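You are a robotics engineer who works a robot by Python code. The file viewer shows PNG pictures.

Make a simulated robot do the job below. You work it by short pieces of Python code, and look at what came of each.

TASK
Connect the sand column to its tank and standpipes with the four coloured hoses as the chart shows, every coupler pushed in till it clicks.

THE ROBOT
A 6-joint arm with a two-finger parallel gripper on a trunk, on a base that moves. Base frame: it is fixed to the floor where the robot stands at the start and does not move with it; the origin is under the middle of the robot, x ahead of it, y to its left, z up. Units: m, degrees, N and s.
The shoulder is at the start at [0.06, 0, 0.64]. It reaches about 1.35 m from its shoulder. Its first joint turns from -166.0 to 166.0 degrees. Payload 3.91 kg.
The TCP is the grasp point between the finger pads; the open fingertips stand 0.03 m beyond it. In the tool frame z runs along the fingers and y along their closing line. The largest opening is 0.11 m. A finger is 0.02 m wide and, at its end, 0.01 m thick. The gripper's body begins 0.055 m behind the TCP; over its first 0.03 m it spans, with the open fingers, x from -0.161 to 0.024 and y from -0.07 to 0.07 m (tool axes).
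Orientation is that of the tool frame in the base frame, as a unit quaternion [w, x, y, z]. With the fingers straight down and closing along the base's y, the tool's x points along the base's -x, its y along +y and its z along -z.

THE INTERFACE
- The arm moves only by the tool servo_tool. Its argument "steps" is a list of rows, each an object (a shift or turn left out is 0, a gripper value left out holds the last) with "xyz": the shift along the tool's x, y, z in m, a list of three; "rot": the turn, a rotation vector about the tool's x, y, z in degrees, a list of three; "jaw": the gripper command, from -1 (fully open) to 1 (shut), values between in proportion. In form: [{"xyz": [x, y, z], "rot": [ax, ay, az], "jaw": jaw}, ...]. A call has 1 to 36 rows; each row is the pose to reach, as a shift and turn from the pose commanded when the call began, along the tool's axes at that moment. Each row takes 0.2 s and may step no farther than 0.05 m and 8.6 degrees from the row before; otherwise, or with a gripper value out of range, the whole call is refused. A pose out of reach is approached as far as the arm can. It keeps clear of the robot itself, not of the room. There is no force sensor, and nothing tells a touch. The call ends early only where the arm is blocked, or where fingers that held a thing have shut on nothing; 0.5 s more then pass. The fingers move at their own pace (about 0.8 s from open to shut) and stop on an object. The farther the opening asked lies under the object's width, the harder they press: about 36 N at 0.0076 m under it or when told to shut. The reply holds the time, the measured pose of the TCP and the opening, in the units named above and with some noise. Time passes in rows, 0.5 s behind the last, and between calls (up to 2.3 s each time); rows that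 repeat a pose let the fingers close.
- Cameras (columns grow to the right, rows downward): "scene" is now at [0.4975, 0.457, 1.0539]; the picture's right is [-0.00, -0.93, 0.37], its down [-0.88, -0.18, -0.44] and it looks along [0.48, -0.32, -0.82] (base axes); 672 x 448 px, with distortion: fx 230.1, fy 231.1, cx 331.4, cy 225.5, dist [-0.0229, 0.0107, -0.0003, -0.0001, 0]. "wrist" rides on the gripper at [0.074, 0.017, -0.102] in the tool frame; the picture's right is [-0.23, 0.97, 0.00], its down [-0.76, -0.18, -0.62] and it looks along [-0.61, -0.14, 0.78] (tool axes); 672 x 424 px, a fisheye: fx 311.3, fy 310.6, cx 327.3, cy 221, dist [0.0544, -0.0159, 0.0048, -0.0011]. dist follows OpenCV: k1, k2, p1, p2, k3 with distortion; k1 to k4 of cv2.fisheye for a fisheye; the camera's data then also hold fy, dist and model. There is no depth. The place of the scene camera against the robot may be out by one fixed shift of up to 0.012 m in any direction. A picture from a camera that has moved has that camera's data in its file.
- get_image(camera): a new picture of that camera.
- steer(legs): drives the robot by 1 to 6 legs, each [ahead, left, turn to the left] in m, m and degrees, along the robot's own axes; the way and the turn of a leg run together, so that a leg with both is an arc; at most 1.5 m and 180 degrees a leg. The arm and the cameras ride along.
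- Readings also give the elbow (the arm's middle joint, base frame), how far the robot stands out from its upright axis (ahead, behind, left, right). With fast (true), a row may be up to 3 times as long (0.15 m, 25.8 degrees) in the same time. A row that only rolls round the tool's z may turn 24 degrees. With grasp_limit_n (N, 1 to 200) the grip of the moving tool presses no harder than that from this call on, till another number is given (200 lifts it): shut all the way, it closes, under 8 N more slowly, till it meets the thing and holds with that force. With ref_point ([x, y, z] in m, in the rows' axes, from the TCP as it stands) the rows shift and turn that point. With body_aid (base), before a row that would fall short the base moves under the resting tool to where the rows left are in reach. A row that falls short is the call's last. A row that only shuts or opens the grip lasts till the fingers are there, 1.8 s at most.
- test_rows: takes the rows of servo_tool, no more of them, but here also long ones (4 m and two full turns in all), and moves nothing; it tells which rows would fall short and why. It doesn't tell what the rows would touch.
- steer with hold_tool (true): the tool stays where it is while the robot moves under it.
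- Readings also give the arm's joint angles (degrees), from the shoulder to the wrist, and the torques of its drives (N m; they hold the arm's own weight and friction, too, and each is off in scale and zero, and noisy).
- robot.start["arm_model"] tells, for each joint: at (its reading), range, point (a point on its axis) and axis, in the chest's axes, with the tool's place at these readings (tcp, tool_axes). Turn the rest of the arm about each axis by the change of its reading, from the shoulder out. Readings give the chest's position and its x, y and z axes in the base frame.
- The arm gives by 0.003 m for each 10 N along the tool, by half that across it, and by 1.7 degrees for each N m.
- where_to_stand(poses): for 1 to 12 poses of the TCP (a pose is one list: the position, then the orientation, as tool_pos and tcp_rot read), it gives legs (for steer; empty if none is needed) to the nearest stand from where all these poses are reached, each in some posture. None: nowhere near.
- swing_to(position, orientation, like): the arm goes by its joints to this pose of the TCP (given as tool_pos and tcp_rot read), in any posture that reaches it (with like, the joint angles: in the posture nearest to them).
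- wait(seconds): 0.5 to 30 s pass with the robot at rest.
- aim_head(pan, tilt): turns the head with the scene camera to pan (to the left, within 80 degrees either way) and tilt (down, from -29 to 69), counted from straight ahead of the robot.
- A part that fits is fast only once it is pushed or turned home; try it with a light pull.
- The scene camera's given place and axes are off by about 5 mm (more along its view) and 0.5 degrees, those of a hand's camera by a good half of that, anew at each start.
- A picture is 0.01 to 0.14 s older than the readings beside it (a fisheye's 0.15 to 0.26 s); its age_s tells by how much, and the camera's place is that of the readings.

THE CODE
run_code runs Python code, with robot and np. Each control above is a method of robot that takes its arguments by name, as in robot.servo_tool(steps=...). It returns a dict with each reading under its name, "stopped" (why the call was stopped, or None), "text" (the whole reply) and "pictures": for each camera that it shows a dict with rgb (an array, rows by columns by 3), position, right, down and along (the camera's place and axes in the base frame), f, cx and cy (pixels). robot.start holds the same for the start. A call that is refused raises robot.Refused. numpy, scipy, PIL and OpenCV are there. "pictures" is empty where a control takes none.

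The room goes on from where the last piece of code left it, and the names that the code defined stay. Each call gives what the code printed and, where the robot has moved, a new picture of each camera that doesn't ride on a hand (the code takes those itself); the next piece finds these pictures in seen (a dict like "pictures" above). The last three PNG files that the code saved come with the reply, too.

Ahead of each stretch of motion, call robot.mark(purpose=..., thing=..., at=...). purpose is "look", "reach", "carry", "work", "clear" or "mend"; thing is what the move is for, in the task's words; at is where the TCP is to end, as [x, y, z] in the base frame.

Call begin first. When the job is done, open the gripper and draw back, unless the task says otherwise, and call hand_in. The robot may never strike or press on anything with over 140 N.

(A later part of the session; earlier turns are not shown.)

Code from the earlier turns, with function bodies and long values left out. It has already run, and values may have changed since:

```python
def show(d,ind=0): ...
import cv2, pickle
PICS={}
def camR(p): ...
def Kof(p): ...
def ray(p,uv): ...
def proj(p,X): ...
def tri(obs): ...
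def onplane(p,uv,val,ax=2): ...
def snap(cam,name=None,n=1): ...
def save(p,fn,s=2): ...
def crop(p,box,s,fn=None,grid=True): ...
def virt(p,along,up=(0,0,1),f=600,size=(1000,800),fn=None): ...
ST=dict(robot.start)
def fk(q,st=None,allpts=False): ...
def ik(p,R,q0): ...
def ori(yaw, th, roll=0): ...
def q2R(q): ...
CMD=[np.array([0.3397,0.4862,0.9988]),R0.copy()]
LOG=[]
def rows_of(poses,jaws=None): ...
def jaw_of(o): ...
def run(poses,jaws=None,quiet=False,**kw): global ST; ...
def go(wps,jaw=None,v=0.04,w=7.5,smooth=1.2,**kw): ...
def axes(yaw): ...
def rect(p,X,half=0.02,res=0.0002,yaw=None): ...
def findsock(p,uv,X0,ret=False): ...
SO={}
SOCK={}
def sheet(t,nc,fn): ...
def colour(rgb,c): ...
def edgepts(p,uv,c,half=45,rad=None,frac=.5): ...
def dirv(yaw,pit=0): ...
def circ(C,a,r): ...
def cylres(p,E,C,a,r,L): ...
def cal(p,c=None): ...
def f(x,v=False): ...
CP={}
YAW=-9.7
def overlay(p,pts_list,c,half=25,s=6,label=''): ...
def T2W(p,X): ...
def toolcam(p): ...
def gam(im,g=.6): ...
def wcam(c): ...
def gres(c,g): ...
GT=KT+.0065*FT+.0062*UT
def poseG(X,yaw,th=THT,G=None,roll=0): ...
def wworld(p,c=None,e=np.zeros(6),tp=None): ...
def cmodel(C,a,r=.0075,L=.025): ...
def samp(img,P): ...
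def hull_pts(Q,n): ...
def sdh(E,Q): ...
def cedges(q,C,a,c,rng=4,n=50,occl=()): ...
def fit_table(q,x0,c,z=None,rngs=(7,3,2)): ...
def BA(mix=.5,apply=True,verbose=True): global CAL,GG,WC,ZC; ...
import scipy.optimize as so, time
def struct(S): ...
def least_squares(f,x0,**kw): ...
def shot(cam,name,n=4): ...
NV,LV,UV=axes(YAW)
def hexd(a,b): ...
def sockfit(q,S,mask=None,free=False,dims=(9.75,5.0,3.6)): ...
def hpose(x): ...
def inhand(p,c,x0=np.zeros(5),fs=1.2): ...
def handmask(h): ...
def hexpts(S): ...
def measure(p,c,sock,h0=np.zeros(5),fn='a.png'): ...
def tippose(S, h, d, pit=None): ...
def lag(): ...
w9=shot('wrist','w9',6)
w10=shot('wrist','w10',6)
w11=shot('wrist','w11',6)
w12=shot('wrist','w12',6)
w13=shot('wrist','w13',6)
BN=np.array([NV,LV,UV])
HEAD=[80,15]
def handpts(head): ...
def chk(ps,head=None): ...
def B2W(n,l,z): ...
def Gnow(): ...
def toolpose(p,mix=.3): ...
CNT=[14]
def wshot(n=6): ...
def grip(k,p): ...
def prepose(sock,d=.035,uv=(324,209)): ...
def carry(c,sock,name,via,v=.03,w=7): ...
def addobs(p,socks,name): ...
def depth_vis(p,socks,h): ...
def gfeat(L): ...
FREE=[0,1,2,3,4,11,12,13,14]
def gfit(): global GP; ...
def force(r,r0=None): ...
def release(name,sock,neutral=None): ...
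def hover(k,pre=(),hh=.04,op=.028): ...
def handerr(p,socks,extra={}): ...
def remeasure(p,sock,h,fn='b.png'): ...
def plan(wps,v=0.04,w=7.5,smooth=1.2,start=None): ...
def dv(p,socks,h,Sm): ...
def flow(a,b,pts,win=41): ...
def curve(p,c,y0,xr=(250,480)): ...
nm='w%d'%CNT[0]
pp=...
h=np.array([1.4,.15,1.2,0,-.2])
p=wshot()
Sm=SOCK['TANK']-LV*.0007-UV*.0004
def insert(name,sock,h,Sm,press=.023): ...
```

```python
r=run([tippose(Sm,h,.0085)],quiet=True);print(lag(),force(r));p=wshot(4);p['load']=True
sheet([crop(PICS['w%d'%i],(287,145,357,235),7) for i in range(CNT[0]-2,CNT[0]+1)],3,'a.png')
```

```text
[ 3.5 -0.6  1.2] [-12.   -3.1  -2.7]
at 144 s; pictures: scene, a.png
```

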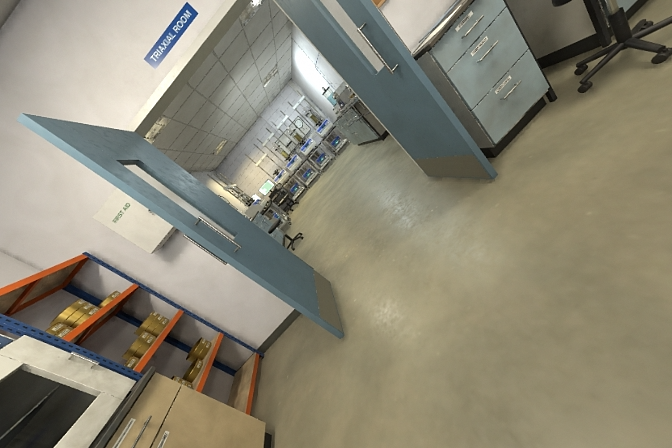

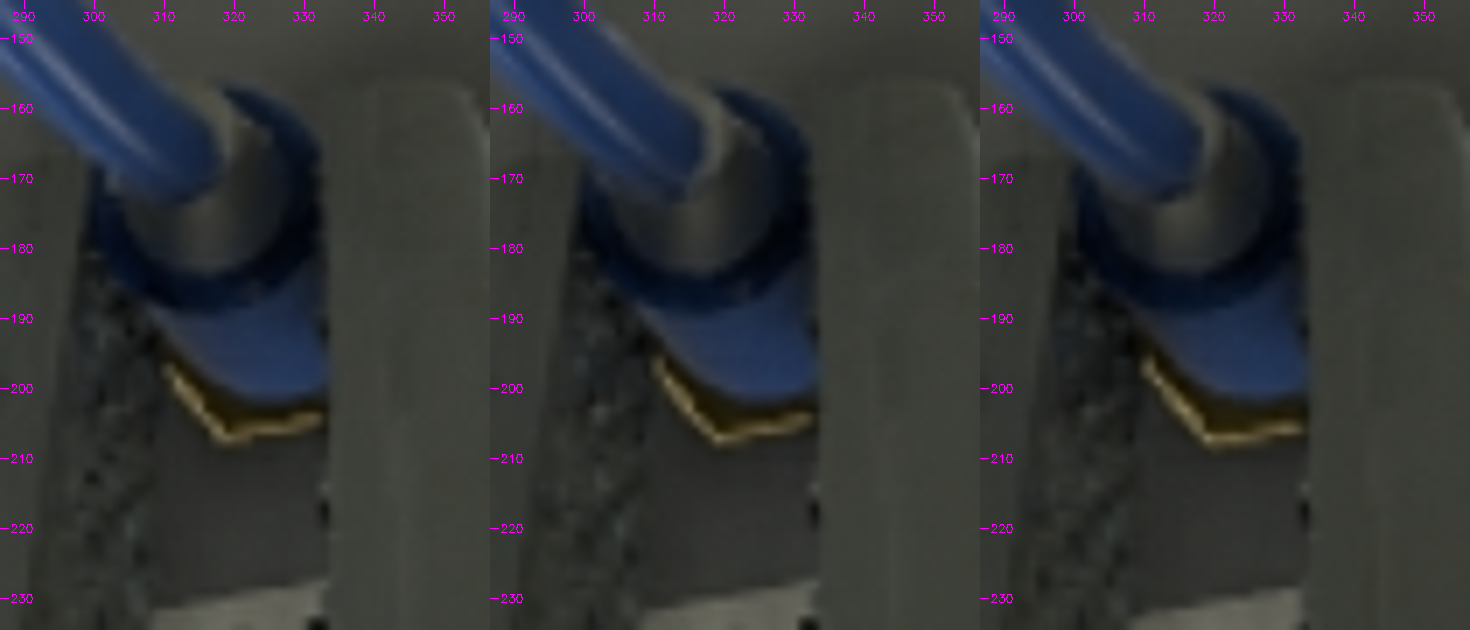

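```python
def nshift(a,b,boxes,nplane=.7397):
    # hand motion between two wrist pictures, from corners on and near the socket plane and far ones
    g=lambda p:cv2.cvtColor(p['rgb'],cv2.COLOR_RGB2GRAY);q=wworld(a,tp=(a['tp'],a['tR']));Xs=[];Us=[]
    for (x0,y0,x1,y1),kind in boxes:
        m=np.zeros((424,672),np.uint8);m[y0:y1,x0:x1]=1;P0=cv2.goodFeaturesToTrack(g(a),12,.05,5,mask=m)
        P1,st,_=cv2.calcOpticalFlowPyrLK(g(a),g(b),P0,None,winSize=(13,13),maxLevel=2)
        for u,v in zip(P0[st[:,0]>0,0],P1[st[:,0]>0,0]):
            d=ray(q,u);o=q['position']
            Xs.append(o+d*3 if kind=='far' else o+d*(nplane-o@NV)/(d@NV) if kind=='n' else onplane(q,u,kind));Us.append(v)
    s=so.least_squares(lambda e:(proj(wworld(a,e=e,tp=(a['tp'],a['tR'])),Xs)-Us).ravel(),np.zeros(6)+.01,loss='soft_l1',f_scale=.2)
    e=s.x;return (BN@(e[:3]+np.cross(np.radians(e[3:]),a['tR']@GT)*1e3)).round(2),e[3:].round(2),np.median(np.abs(s.fun)).round(2)
P1,P2,P3,P4=[PICS['w%d'%i] for i in range(CNT[0]-3,CNT[0]+1)]
bx=[((200,100,275,160),.824),((360,60,420,125),.824),((500,60,640,300),'far'),((20,170,130,230),.83)]
for b in (P1,P3,P4): print(nshift(P2,b,bx))
bx0=[((195,100,260,155),.835),((380,50,445,115),.835),((5,220,60,300),'n'),((560,40,640,100),.824)]
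for b in (w9,w10,w12,w13): print('BOTTOM',nshift(w11,b,bx0))
save(P4,'w.png')
```

```text
(array([-9.43, -0.23,  0.16]), array([ 0.05, -0.17, -0.06]), np.float64(0.18))
(array([-0.05, -0.21, -0.15]), array([ 0.15, -0.4 ,  0.1 ]), np.float64(0.13))
(array([-1.22, -0.49, -0.63]), array([ 0.1 , -1.13,  0.23]), np.float64(0.16))
BOTTOM (array([-10.82,  -0.21,   0.21]), array([0.02, 0.17, 0.11]), np.float64(0.18))
BOTTOM (array([-1.94, -0.08,  0.08]), array([0.06, 0.13, 0.12]), np.float64(0.07))
BOTTOM (array([ 0.02, -0.  , -0.03]), array([-0.05, -0.16, -0.03]), np.float64(0.06))
BOTTOM (array([-0.01, -0.14, -0.1 ]), array([-0.01, -0.38,  0.11]), np.float64(0.09))
at 144 s; pictures: w.png
```

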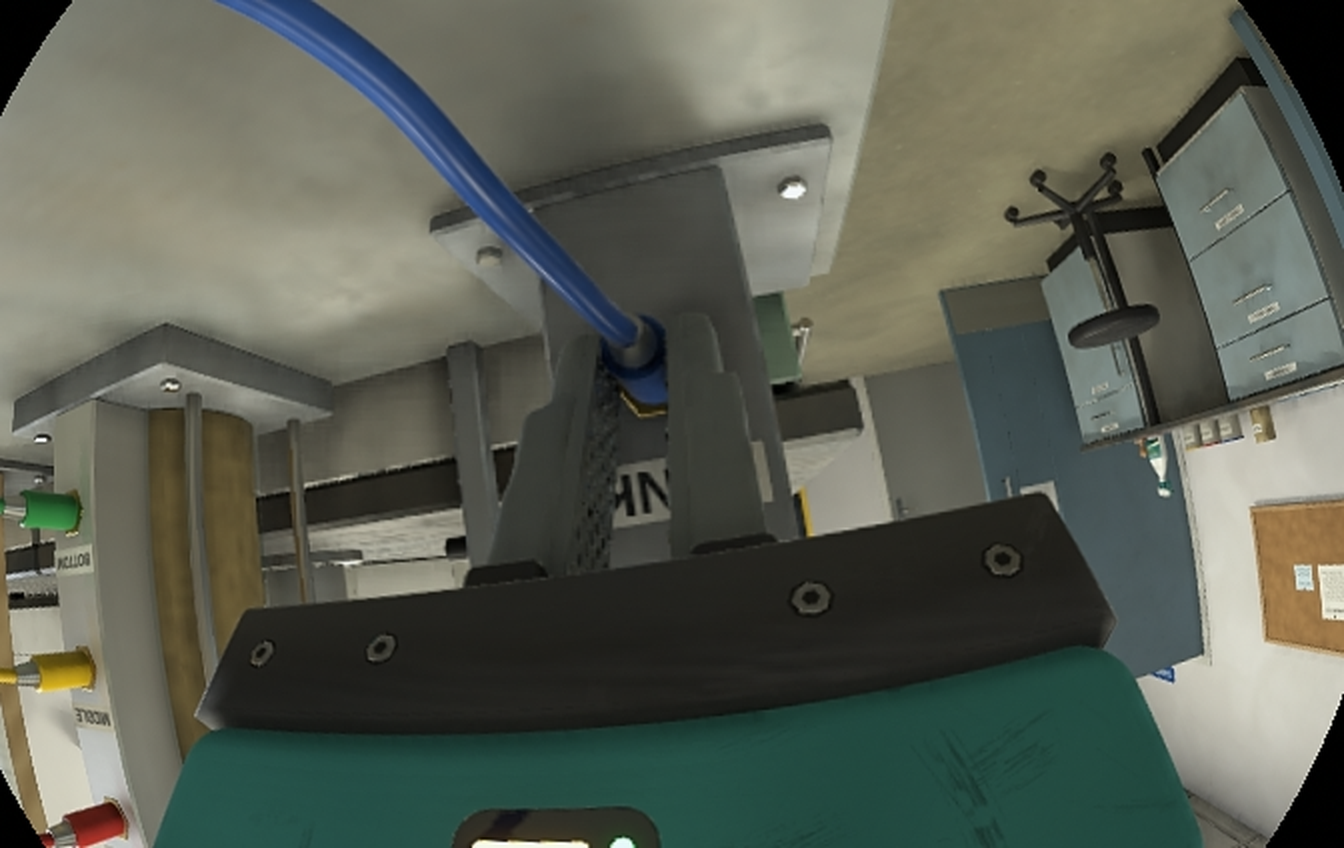

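```python
r=robot.wait(seconds=.5);ST=r;print(lag(),force(r));P5=wshot(4);P5['load']=True;print(nshift(P2,P5,bx))
for i in range(5,CNT[0]+1):
    p=PICS['w%d'%i]
    if 'cmd' in p:
        g=BN@(p['tp']+p['tR']@GT);c=BN@(p['cmd'][0]+p['cmd'][1]@GT)
        if g[0]>.71: print(i,(g*1e3).round(1),'cmd n',round(c[0]*1e3,1))
for i,L in enumerate(LOG):
    g=BN@(np.array(L['tool_pos'])+q2R(L['tcp_rot'])@GT)
    if g[0]>.71: print(i,L['time'],(g*1e3).round(1),L['opening'],force(L))
```

```text
[ 3.1 -2.4  0.8] [-11.7  -2.5  -2.4]
(array([-1.9 , -0.4 , -0.95]), array([ 0.02, -1.09,  0.19]), np.float64(0.22))
9 [717.1 500.3 889.5] cmd n 720.0
10 [726.4 501.3 889.3] cmd n 731.0
11 [727.4 500.8 890.1] cmd n 734.5
12 [727.2 500.7 889.9] cmd n 725.8
13 [726.2 500.3 890.3] cmd n 724.2
18 [718.7  67.4 879.5] cmd n 721.6
19 [729.2  65.5 879.5] cmd n 735.1
20 [729.2  65.5 879.3] cmd n 727.1
21 [729.2  65.3 879.5] cmd n 738.1
27 [721.4 500.5 959.1] cmd n 722.3
28 [728.2 501.1 959.3] cmd n 736.8
29 [728.  501.  957.7] cmd n 726.7
30 [728.1 501.1 957.7] cmd n 724.4
35 [718.9 141.3 878.7] cmd n 721.7
36 [728.7 142.  880. ] cmd n 737.2
37 [728.2 142.1 879.1] cmd n 724.8
41 [ 720.2  501.9 1028.3] cmd n 722.0
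42 [ 728.3  501.2 1028.6] cmd n 736.5
43 [ 726.8  500.6 1027.7] cmd n 723.5
49 [718.8 215.9 879.9] cmd n 721.8
50 [728.1 215.8 879.7] cmd n 736.8
51 [728.2 216.8 880.8] cmd n 726.0
52 [728.1 216.8 880.7] cmd n 724.8
56 [ 720.5  501.4 1109.1] cmd n 722.0
57 [ 726.7  500.7 1109. ] cmd n 736.2
58 [ 727.1  501.2 1108.4] cmd n 724.4
59 [ 726.9  501.3 1108.3] cmd n 723.0
64 [717.3 771.6 888.5] cmd n 719.3
65 [724.4 771.2 888.9] cmd n 734.1
66 [725.2 770.9 887.2] cmd n 721.4
67 [723.6 771.5 888.3] cmd n 719.8
68 [723.2 769.7 887.9] cmd n 719.8
5 23.9 [717.1 500.3 889.5] 0.0143 [ 4.3 -0.6 -1. ]
6 25.1 [726.4 501.3 889.3] 0.0143 [10.2 -0.9 -1.2]
7 25.8 [727.4 500.8 890.1] 0.0143 [21.5  2.2 -2.5]
8 26.7 [727.2 500.7 889.9] 0.0143 [-3.8 -1.3 -0.7]
9 27.1 [726.2 500.3 890.3] 0.0143 [-11.1  -0.2  -0. ]
10 27.8 [721.6 501.  888.7] 0.0285 [ 0.8 -0.5 -0.2]
15 41.6 [718.7  67.4 879.5] 0.0145 [ 2.6  0.5 -2.3]
16 42.6 [729.2  65.5 879.5] 0.0145 [13.4  1.7 -4. ]
17 43.5 [729.2  65.5 879.3] 0.0144 [-9.5  2.2 -1. ]
18 44.4 [729.2  65.3 879.5] 0.0144 [21.3  1.2 -3.4]
19 45.2 [728.8  66.9 878.2] 0.0285 [-0.  -1.1 -0.2]
24 59.0 [721.4 500.5 959.1] 0.0141 [ 3.5  0.7 -1.5]
25 60.1 [728.2 501.1 959.3] 0.0141 [21.9  2.4 -1.7]
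26 60.8 [728.  501.  957.7] 0.0141 [-1.5 -2.5 -3.3]
27 61.1 [728.1 501.1 957.7] 0.0141 [-10.1  -1.2  -2.2]
28 61.8 [723.7 501.3 957.6] 0.0281 [-0.1 -0.6 -0.1]
33 76.5 [718.9 141.3 878.7] 0.0142 [ 5.5  0.4 -3. ]
34 77.5 [728.7 142.  880. ] 0.0142 [24.5  2.6 -1.8]
35 78.3 [728.2 142.1 879.1] 0.0142 [-11.1   3.3  -5.1]
36 79.0 [723.8 142.7 877.1] 0.028 [ 0.5 -0.6 -0.6]
40 91.5 [ 720.2  501.9 1028.3] 0.0143 [ 3.3  0.3 -2. ]
41 92.6 [ 728.3  501.2 1028.6] 0.0143 [27.1  2.4 -3.4]
42 93.4 [ 726.8  500.6 1027.7] 0.0143 [-8.  -3.3 -3.7]
43 94.5 [ 722.4  500.9 1027.6] 0.0285 [ 0.1 -1.  -0.2]
49 109.7 [718.8 215.9 879.9] 0.0143 [ 4.6 -2.9 -1.3]
50 110.7 [728.1 215.8 879.7] 0.0143 [20.1 -1.1 -2.3]
51 111.4 [728.2 216.8 880.8] 0.0143 [-5.6 -2.5 -2. ]
52 111.7 [728.1 216.8 880.7] 0.0143 [-11.   -2.2  -0.9]
53 112.4 [723.9 215.9 879.4] 0.0283 [-1.2 -0.2  0.5]
57 127.5 [ 720.5  501.4 1109.1] 0.0141 [ 3.9 -1.3 -2. ]
58 128.5 [ 726.7  500.7 1109. ] 0.0141 [23. -0.  1.]
59 129.3 [ 727.1  501.2 1108.4] 0.0141 [-5.1 -3.6 -2.5]
60 129.8 [ 726.9  501.3 1108.3] 0.0141 [-10.   -1.1  -3.1]
61 130.7 [ 722.7  501.4 1108.2] 0.0283 [-0.6 -0.7 -0.1]
66 141.7 [717.3 771.6 888.5] 0.0142 [ 2.3 -1.4 -0.6]
67 142.6 [724.4 771.2 888.9] 0.0142 [21.8  4.1  0.1]
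68 143.3 [725.2 770.9 887.2] 0.0142 [-5.  -3.9 -2.2]
69 144.1 [723.6 771.5 888.3] 0.0142 [-12.   -3.1  -2.7]
at 145 s; pictures: scene
```

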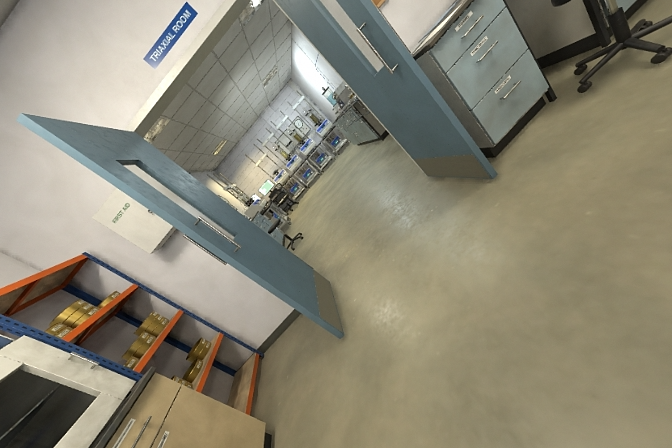

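```python
def sideview(q,S,half=(0.05,0.016),res=0.00012):
    # picture laid on the plane through the socket's axis that faces the camera best
    v=np.array(q['position'])-S;v-=NV*(v@NV);v/=np.linalg.norm(v);t=np.cross(NV,v)
    a,b=np.meshgrid(np.arange(-.055,.02,res),np.arange(-half[1],half[1],res))
    m=proj(q,(S+a[...,None]*NV+b[...,None]*t).reshape(-1,3)).reshape(*a.shape,2).astype(np.float32)
    return cv2.remap(q['rgb'],m[...,0],m[...,1],cv2.INTER_CUBIC)
def camof(n):
    p=PICS[n];return wworld(p,tp=(p['tp'],p['tR'])) if p['cam']=='wrist' else cal(p)
tiles=[]
for k,ns in [('BOTTOM',['sC','w68','w29']),('MIDDLE',['sC','w68','w43']),('TOP',['sC','w68','w58']),('C',['sA','w44','w55']),('B',['sA','w44','w55']),('A',['w55','w56','w58'])]:
    for n in ns:
        im=sideview(camof(n),SOCK[k])[:, 100:580].copy();cv2.putText(im,k+' '+n,(2,14),0,.5,(255,0,255));tiles.append(im)
sheet(tiles[:9],3,'a.png');sheet(tiles[9:],3,'b.png')
```

```text
at 145 s; pictures: a.png, b.png
```

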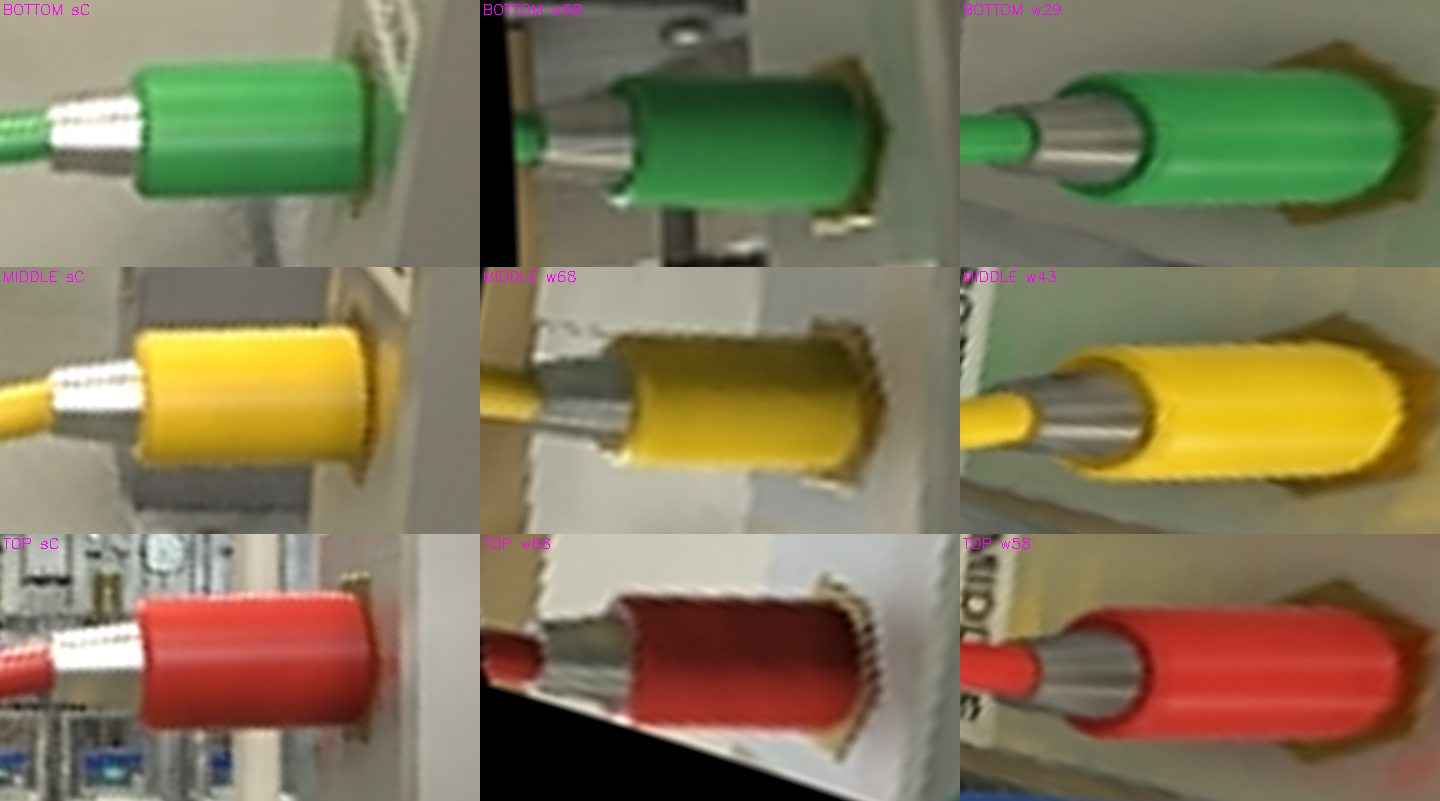

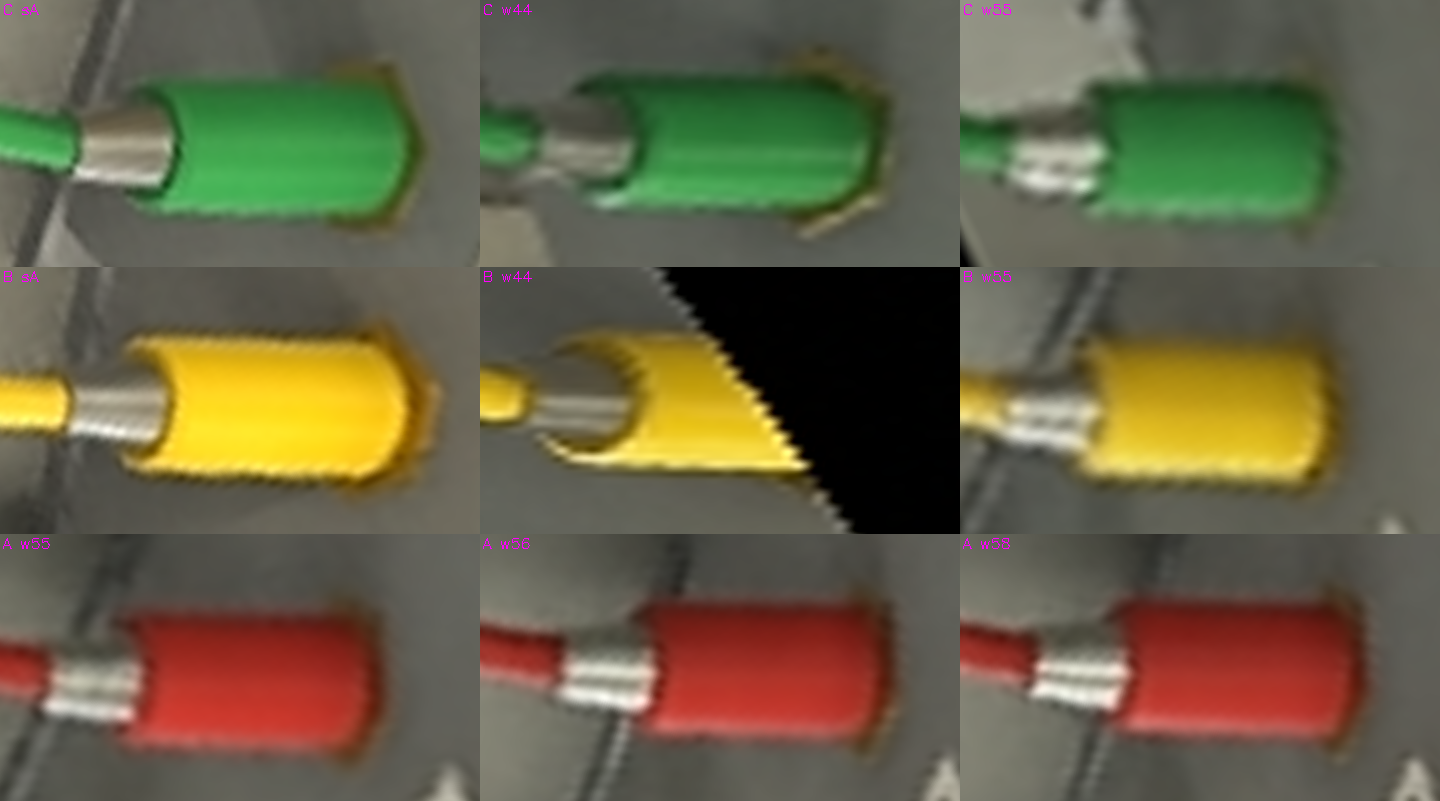

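```python
robot.mark(purpose='mend',thing='blue hose coupler in TANK',at=tippose(Sm,h,.0145)[0].tolist())
r=run([tippose(Sm,h,d) for d in (.004,-.001,-.005,-.006,-.006)],quiet=True);print('out',lag(),force(r));Q0=wshot(4);print(inhand(Q0,'b',h)[0])
S2=remeasure(Q0,'TANK',h)
```

```text
out [-1.3 -0.5  0.6] [-0.7 -0.8  1.1]
[ 1.377   0.1678  1.6208 -0.1524  1.7982]
socket offset l,u [-1.09 -0.66] 6.8782527366322626
at 146 s; pictures: scene, b.png
```

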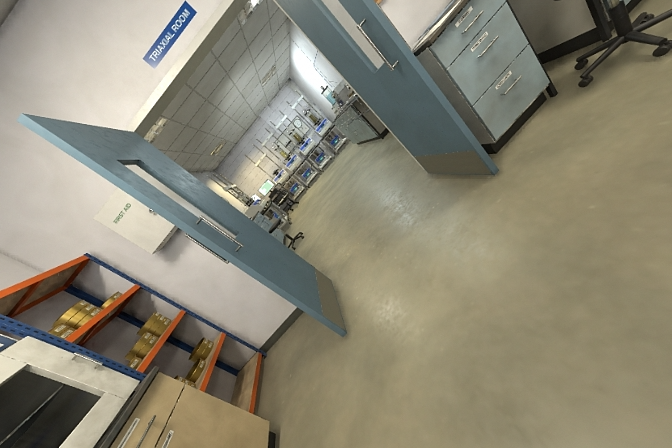

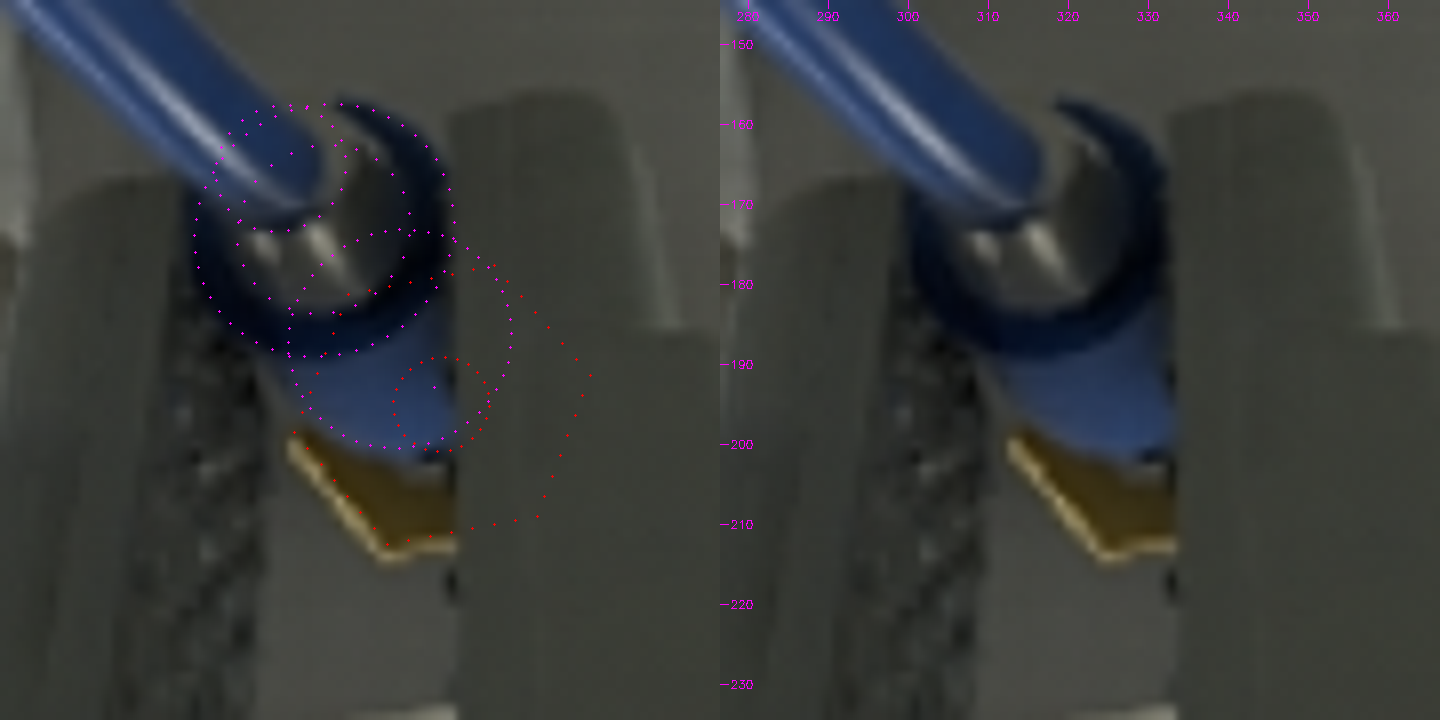

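```python
h=np.array([1.4,.15,1.5,0,1.0]);Sm=SOCK['TANK']-LV*.0008-UV*.0003
robot.mark(purpose='work',thing='blue hose coupler into TANK',at=tippose(Sm,h,.0145)[0].tolist())
r=run([tippose(Sm,h,d) for d in (-.003,.001,.005,.008)],quiet=True);F=force(r);print('entry',lag(),F)
assert F[0]<10 and lag()[0]>-5
r=run([tippose(Sm-UV*u,h,d) for d,u in ((.012,0),(.017,.0002),(.0215,.0007),(.024,.001))],quiet=True);print('press',lag(),force(r));Q2=wshot(4);print('vs first press',nshift(P2,Q2,bx))
r=run([tippose(Sm,h,d) for d in (.016,.0121,.012,.012)],quiet=True);print('pull',lag(),force(r));Q3=wshot(4);print(nshift(Q2,Q3,bx))
sheet([crop(p,(287,145,357,235),7) for p in (P2,Q2,Q3)],3,'a.png')
```

```text
entry [-2.7  0.4  1.4] [ 3.4  0.1 -1.7]
press [-10.4  -0.4   3.9] [23.4  4.  -0.6]
vs first press (array([0.01, 0.08, 0.43]), array([0.27, 1.57, 0.02]), np.float64(0.16))
pull [ 1.  -1.2  1. ] [-3.1 -4.2 -1.5]
(array([ 0.13, -0.44, -0.58]), array([ 0.2 , -0.8 ,  0.15]), np.float64(0.1))
at 149 s; pictures: scene, a.png
```

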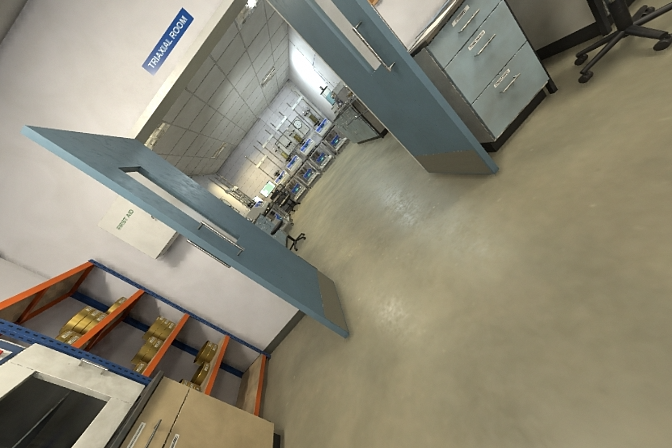

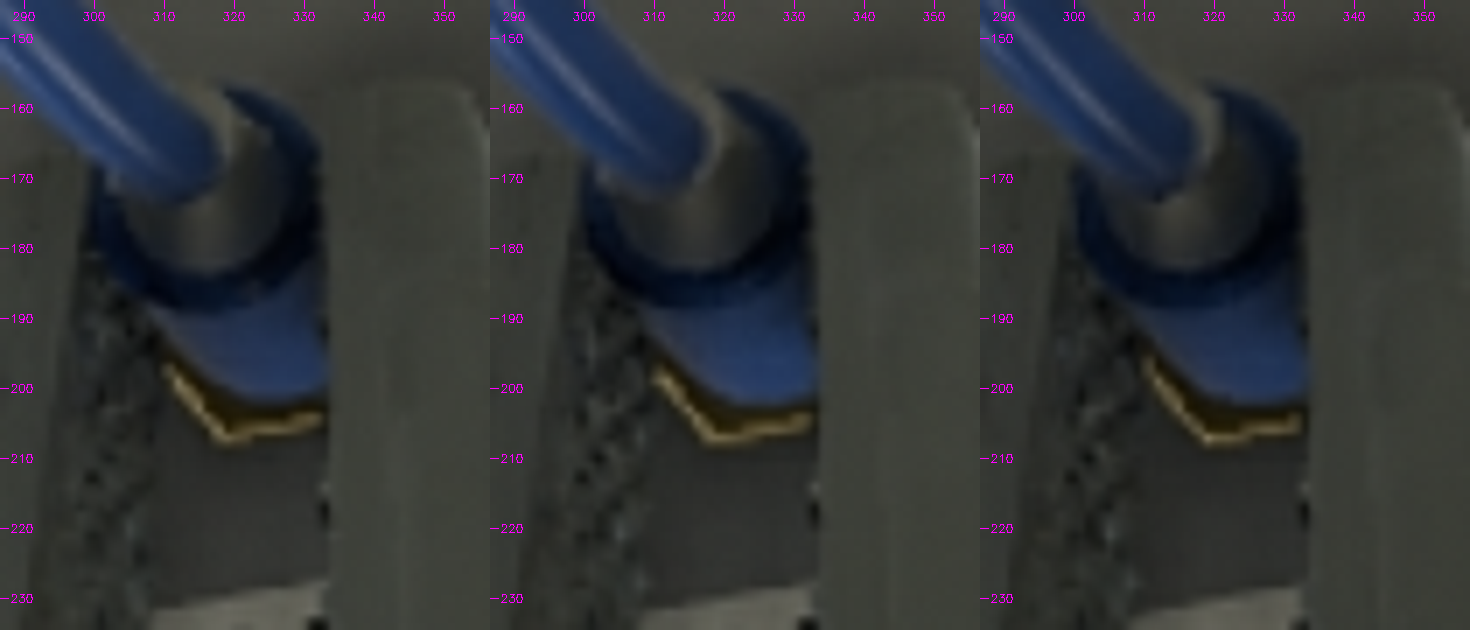

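```python
r=run([tippose(Sm,h,.0113)]*2,quiet=True);print('pull',lag(),force(r));Q4=wshot(4);d=nshift(Q2,Q4,bx);print(d)
assert d[0][0]>-.3
G=Gnow();tp=poseG(B2W(.685,.142,.945),YAW)
via=[poseG(G-NV*.05+UV*.055,YAW),poseG(B2W(.60,.72,1.12),YAW),poseG(B2W(.59,.50,1.16),YAW),poseG(B2W(.65,.19,1.02),YAW),tp]
ps=plan(via,v=.045);assert chk(ps)>.003
release('blue','TANK')
robot.mark(purpose='look',thing='couplers in INLET, A, B and C',at=tp[0].tolist())
r=run(ps);FREE.append(len(LOG)-1);pB=wshot();save(pB,'w.png');sF=shot('scene','sF',8);save(sF,'s.png')
```

```text
pull [ 1.5 -1.2  0.8] [-8.3 -3.4 -2.2]
(array([ 0.08, -0.36, -0.64]), array([ 0.13, -1.02,  0.16]), np.float64(0.1))
n 25 qmin [-51. -12.   0.  61. -39.  34.  27.] qmax [ -6.  33.   0. 116. -19.  77.  70.] max step [4. 4. 0. 5. 2. 4. 4.]
  clear {'tank': (0.016, 0, 0), 'pipe': (0.0298, 0, 43)}
t 156.5 pos [0.6792, 0.0284, 0.9683] err mm [-1.1  0.6  0.5] deg [0.1  0.03 0.16] open 0.0281 stop None 
   q [-6.0, -9.7, 0.0, 116.0, -18.6, 34.1, 27.4] tau [-1.7, -13.28, 1.33, -20.67, -0.25, -0.88, -0.68]
at 157 s; pictures: scene, w.png, s.png
```

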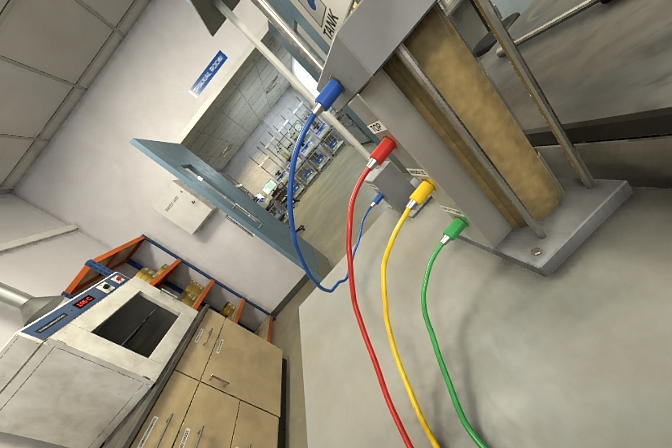

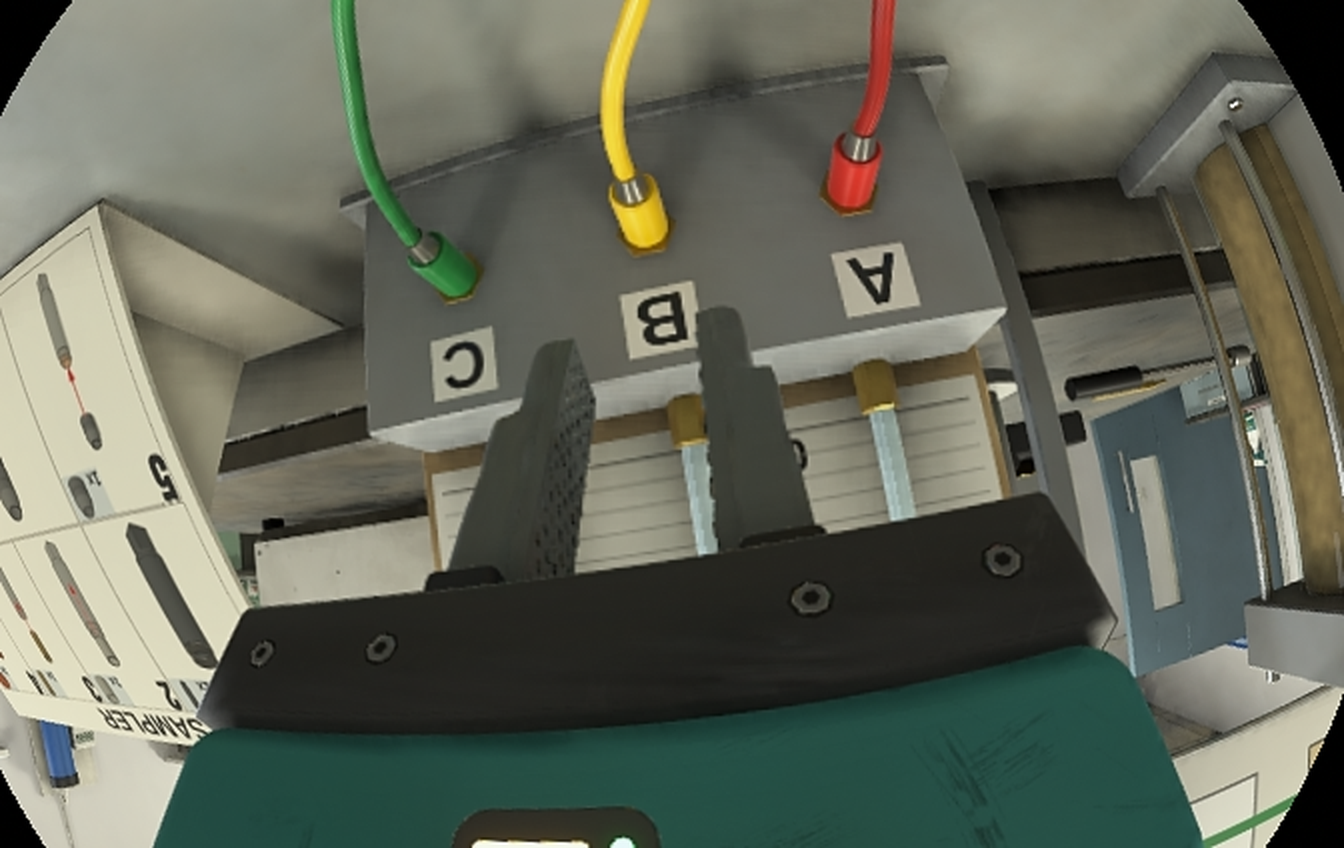

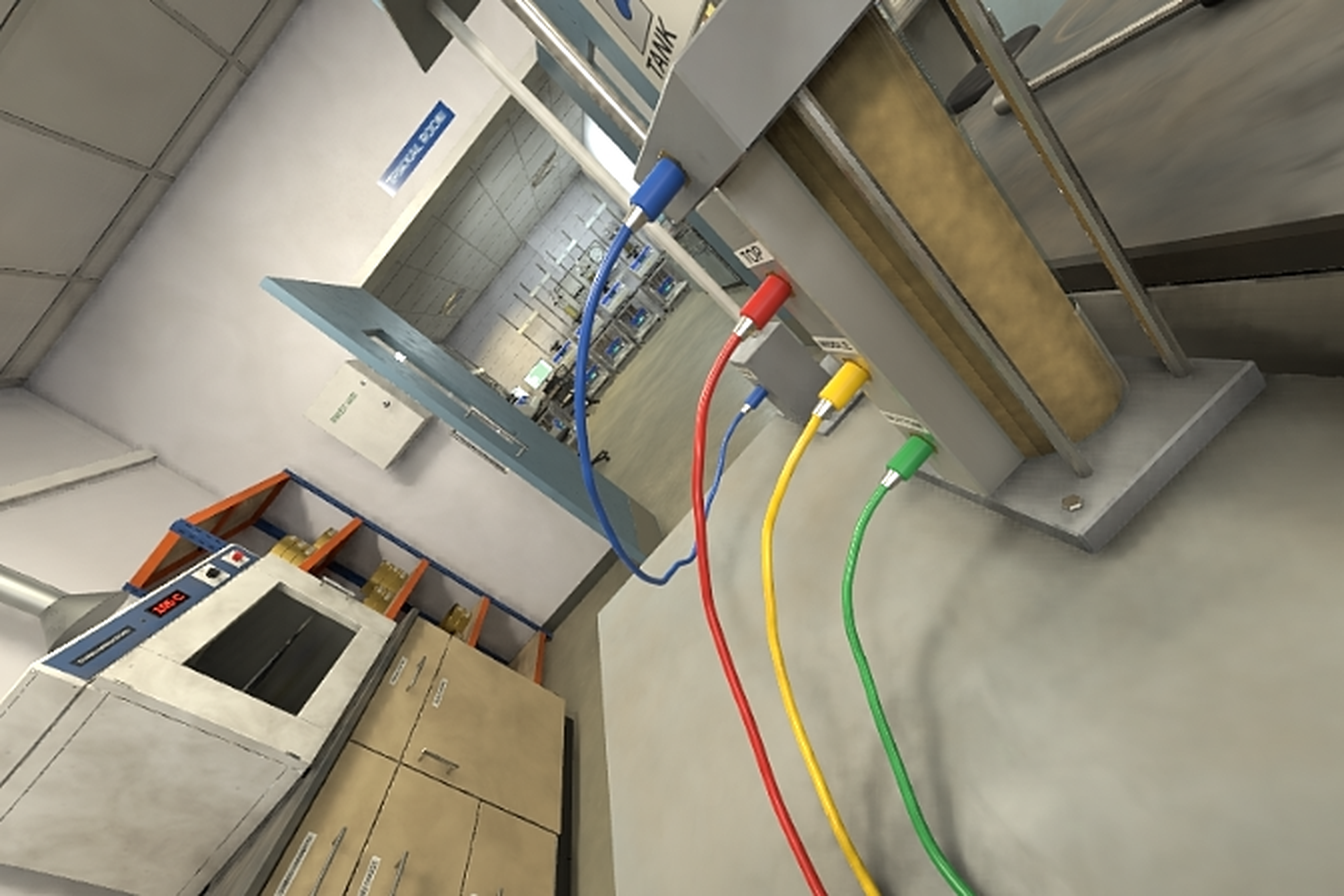

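```python
for hd in ([60,13],[30,10],[0,8]): m=chk([tuple(CMD)],hd);assert m>.01
robot.mark(purpose='look',thing='couplers in A, B and C',at=CMD[0].tolist())
r=robot.aim_head(pan=0,tilt=8);HEAD[:]=[0,8];print(r['head pan, tilt'],r['stands out'])
sG=shot('scene','sG',8);print(BN@cal(sG)['position'])
tiles=[]
for k,n in [('A','sG'),('B','sG'),('C','sG')]+[(k,'w%d'%CNT[0]) for k in 'ABC']:
    im=sideview(camof(n),SOCK[k])[:, 100:580].copy();cv2.putText(im,k+' '+n,(2,14),0,.5,(255,0,255));tiles.append(im)
sheet([tiles[i] for i in (0,3,1,4,2,5)],2,'a.png');tiles=[]
for k in ('INLET','TOP','MIDDLE','BOTTOM'):
    im=sideview(camof('sF'),SOCK[k])[:, 100:580].copy();cv2.putText(im,k,(2,14),0,.5,(255,0,255));tiles.append(im)
sheet(tiles,1,'b.png')
```

```text
n 1 qmin [ -6. -10.   0. 116. -19.  34.  27.] qmax [ -6.  -9.   0. 116. -19.  34.  28.] max step [0. 0. 0. 0. 1. 0. 1.]
  clear {'board': (0.047, 0, 51)}
n 1 qmin [ -6. -10.   0. 116. -19.  34.  27.] qmax [ -6.  -9.   0. 116. -19.  34.  28.] max step [0. 0. 0. 0. 1. 0. 1.]
  clear {'board': (0.0285, 0, 51)}
n 1 qmin [ -6. -10.   0. 116. -19.  34.  27.] qmax [ -6.  -9.   0. 116. -19.  34.  28.] max step [0. 0. 0. 0. 1. 0. 1.]
  clear {'board': (0.0295, 0, 50)}
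[0.0, 8.0] [0.743, 0.305, 0.305, 0.305]
[0.721  0.1352 1.0359]
at 158 s; pictures: scene, a.png, b.png
```

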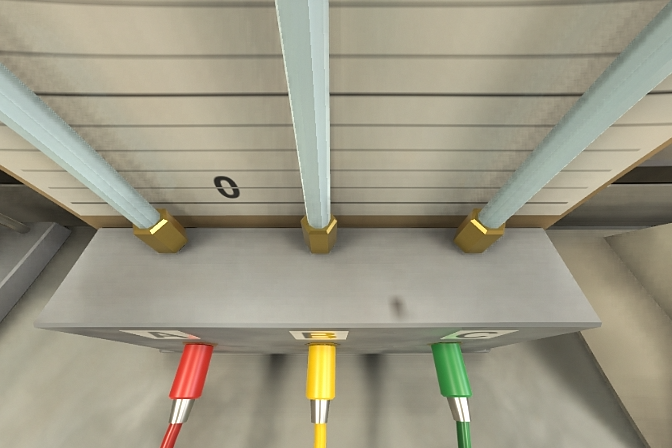

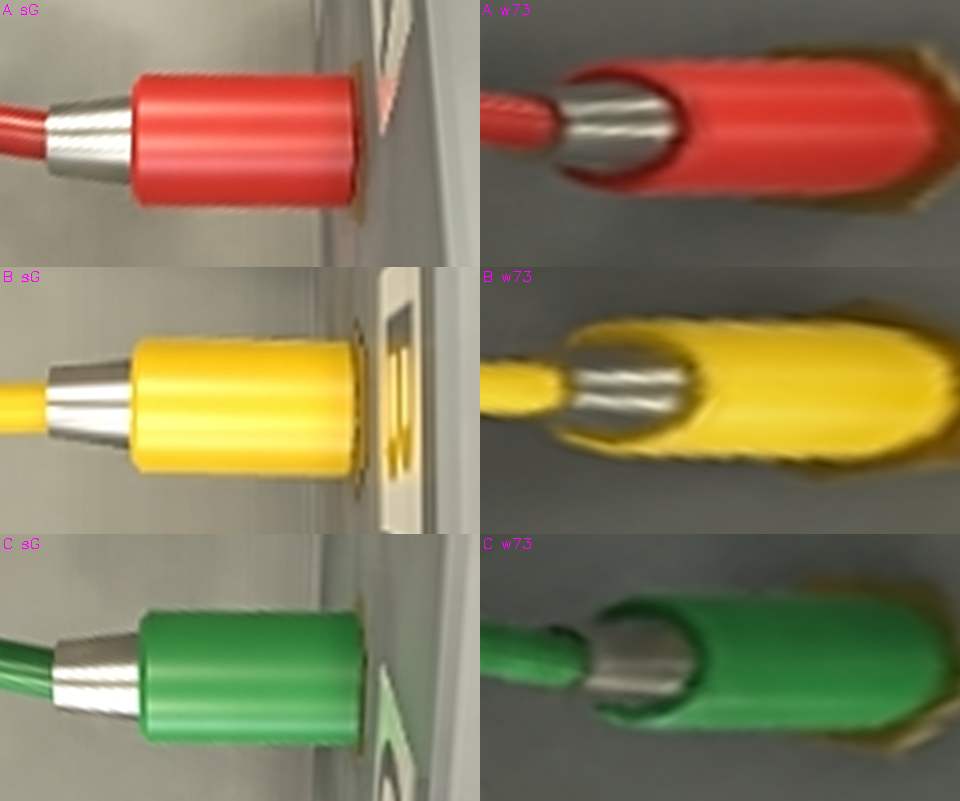

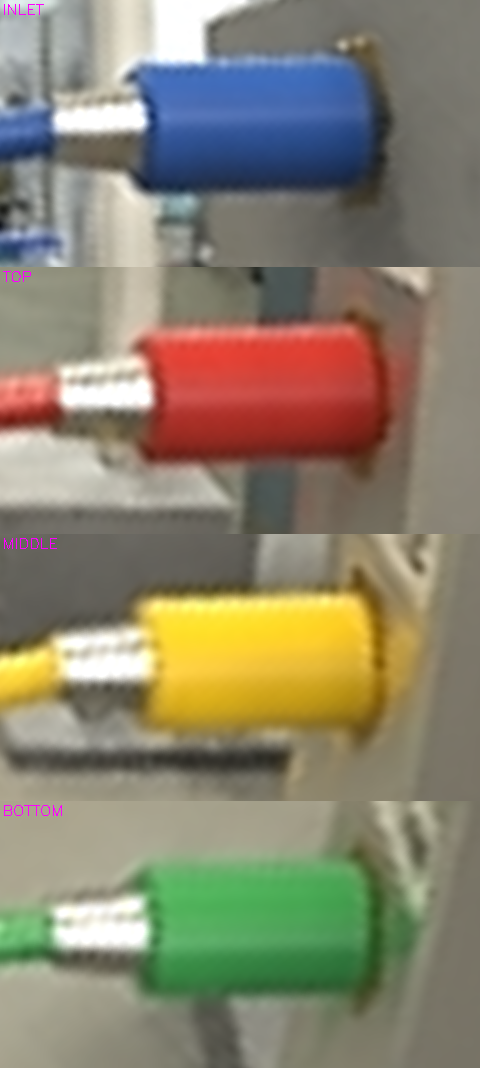

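```python
def regrip(name,c,sock,Sm,pre=()):
    h0=np.array([.3,0,.8,0,0]);tp=tippose(Sm,h0,.0145)
    robot.mark(purpose='mend',thing='%s hose coupler in %s'%(name,sock),at=tp[0].tolist())
    ps=plan(list(pre)+[(tp[0]+UV*.02-NV*.008,tp[1]),tp],v=.025,smooth=.8);assert chk(ps)>.002
    r=run(ps+[ps[-1]],[None]*len(ps)+[1],quiet=True);print('grip',r['opening'],lag(),force(r));g=wshot(4);g['load']=True
    assert abs(r['opening']-.0144)<.0012 and not r['stopped']
    r=run([tippose(Sm,h0,d) for d in (.010,.005,0,-.004,-.006,-.006)],quiet=True);print('out',lag(),force(r));p=wshot(6)
    h,E,e=inhand(p,c,h0);print('in hand',h,e);remeasure(p,sock,h);return h,g
robot.mark(purpose='mend',thing='yellow hose coupler in B',at=poseG(SOCK['B']-NV*.0125,YAW)[0].tolist())
r=robot.aim_head(pan=80,tilt=15);HEAD[:]=[80,15];print(r['head pan, tilt']);assert r['head pan, tilt'][0]>78
Sm=SOCK['B']+LV*.0000-UV*.0005
h,gB=regrip('yellow','y','B',Sm)
```

```text
[80.0, 15.1]
n 6 qmin [ -6. -10.   0. 116. -22.  27.  27.] qmax [ -5.  -3.   0. 117. -19.  34.  31.] max step [0. 2. 0. 1. 1. 2. 1.]
  clear {'abc': (0.0052, 5, 0), 'board': (0.0197, 5, 0)}
grip 0.0139 [-1.1  0.1 -0.1] [-0.2  0.5 -0.3]
out [-0.4 -0.6  1.2] [-0.6 -0.3  0.2]
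in hand [-0.6103 -0.0782  1.7615 -0.1836  2.0823] 0.26860270509291695
socket offset l,u [ 0.67 -1.29] 11.478223904869012
at 164 s; pictures: scene, b.png
```

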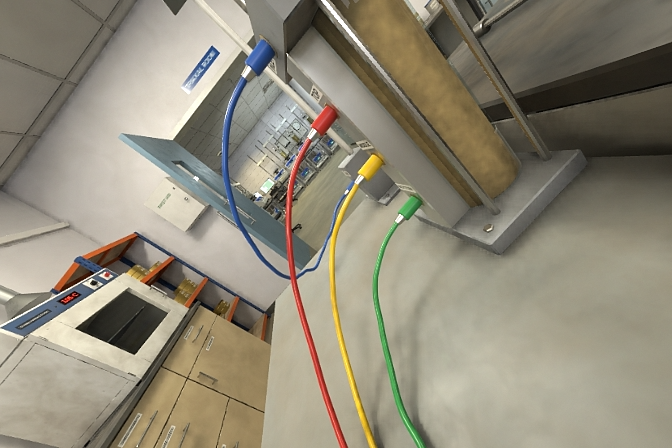

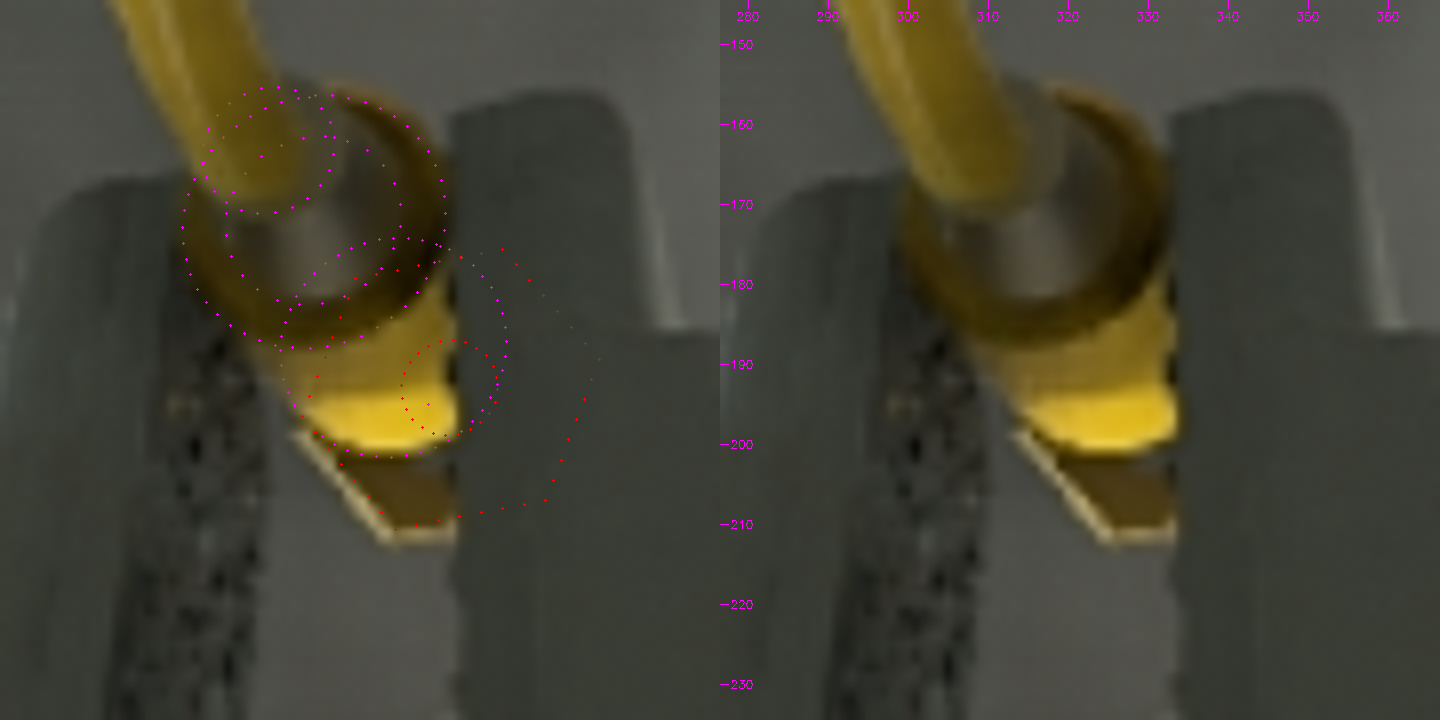

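```python
def reseat(name,sock,h,Sm,g,bx,press,d0):
    robot.mark(purpose='work',thing='%s hose coupler into %s'%(name,sock),at=tippose(Sm,h,.0145)[0].tolist())
    assert chk([tippose(Sm,h,.0155)])>0
    r=run([tippose(Sm,h,d) for d in (-.0045,-.002,.001,.005,.008)],quiet=True);F=force(r);print('entry',lag(),F)
    assert F[0]<10 and lag()[0]>-5
    r=run([tippose(Sm-UV*u,h,d) for d,u in ((.012,0),(.017,.0002),(press-.002,.0006),(press,.0008))],quiet=True);print('press',lag(),force(r));a=wshot(4);print('as found, vs home',nshift(a,g,bx))
    r=run([tippose(Sm,h,d) for d in (.017,d0+.0001,d0)],quiet=True);print('pull',lag(),force(r))
    if force(r)[0]>-4:
        d0-=min(.001,(force(r)[0]+6)*.00018);r=run([tippose(Sm,h,d0+.0001),tippose(Sm,h,d0)],quiet=True);print('pull',d0,lag(),force(r))
    b=wshot(4);print('pulled, vs home',nshift(a,b,bx));sheet([crop(p,(287,145,357,235),7) for p in (g,a,b)],3,'a.png');save(b,'w.png');return a,d0
bxB=[((150,190,250,290),'n'),((400,150,520,245),'n'),((130,60,250,190),'n'),((420,30,560,110),'n'),((0,130,110,330),.83)]
h=np.array([-.3,-.05,1.5,0,1.5]);Sm=SOCK['B']+LV*.0005-UV*.0009
a,d0=reseat('yellow','B',h,Sm,gB,bxB[:4],.023,.0143)
```

```text
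n 1 qmin [ -5.  -6.   0. 117. -22.  27.  29.] qmax [ -5.  -3.   0. 120. -20.  28.  31.] max step [0. 3. 0. 3. 2. 1. 2.]
  clear {'abc': (0.0035, 0, 0), 'board': (0.0152, 0, 43)}
entry [-2.2 -1.7  1.3] [ 3.3  1.3 -3.2]
press [-9.3 -0.7  3.9] [27.6  4.  -5. ]
as found, vs home (array([-0.73, -0.38, -0.4 ]), array([-0.12, -2.15,  0.26]), np.float64(0.22))
pull [-0.9 -0.8  2.6] [ 1.5  2.6 -2.6]
pull 0.0133 [-1.7 -1.   1.6] [-3.2  3.1 -2.7]
pulled, vs home (array([-0.18, -0.1 , -0.16]), array([ 0.03, -0.48,  0.12]), np.float64(0.11))
at 167 s; pictures: scene, a.png, w.png
```

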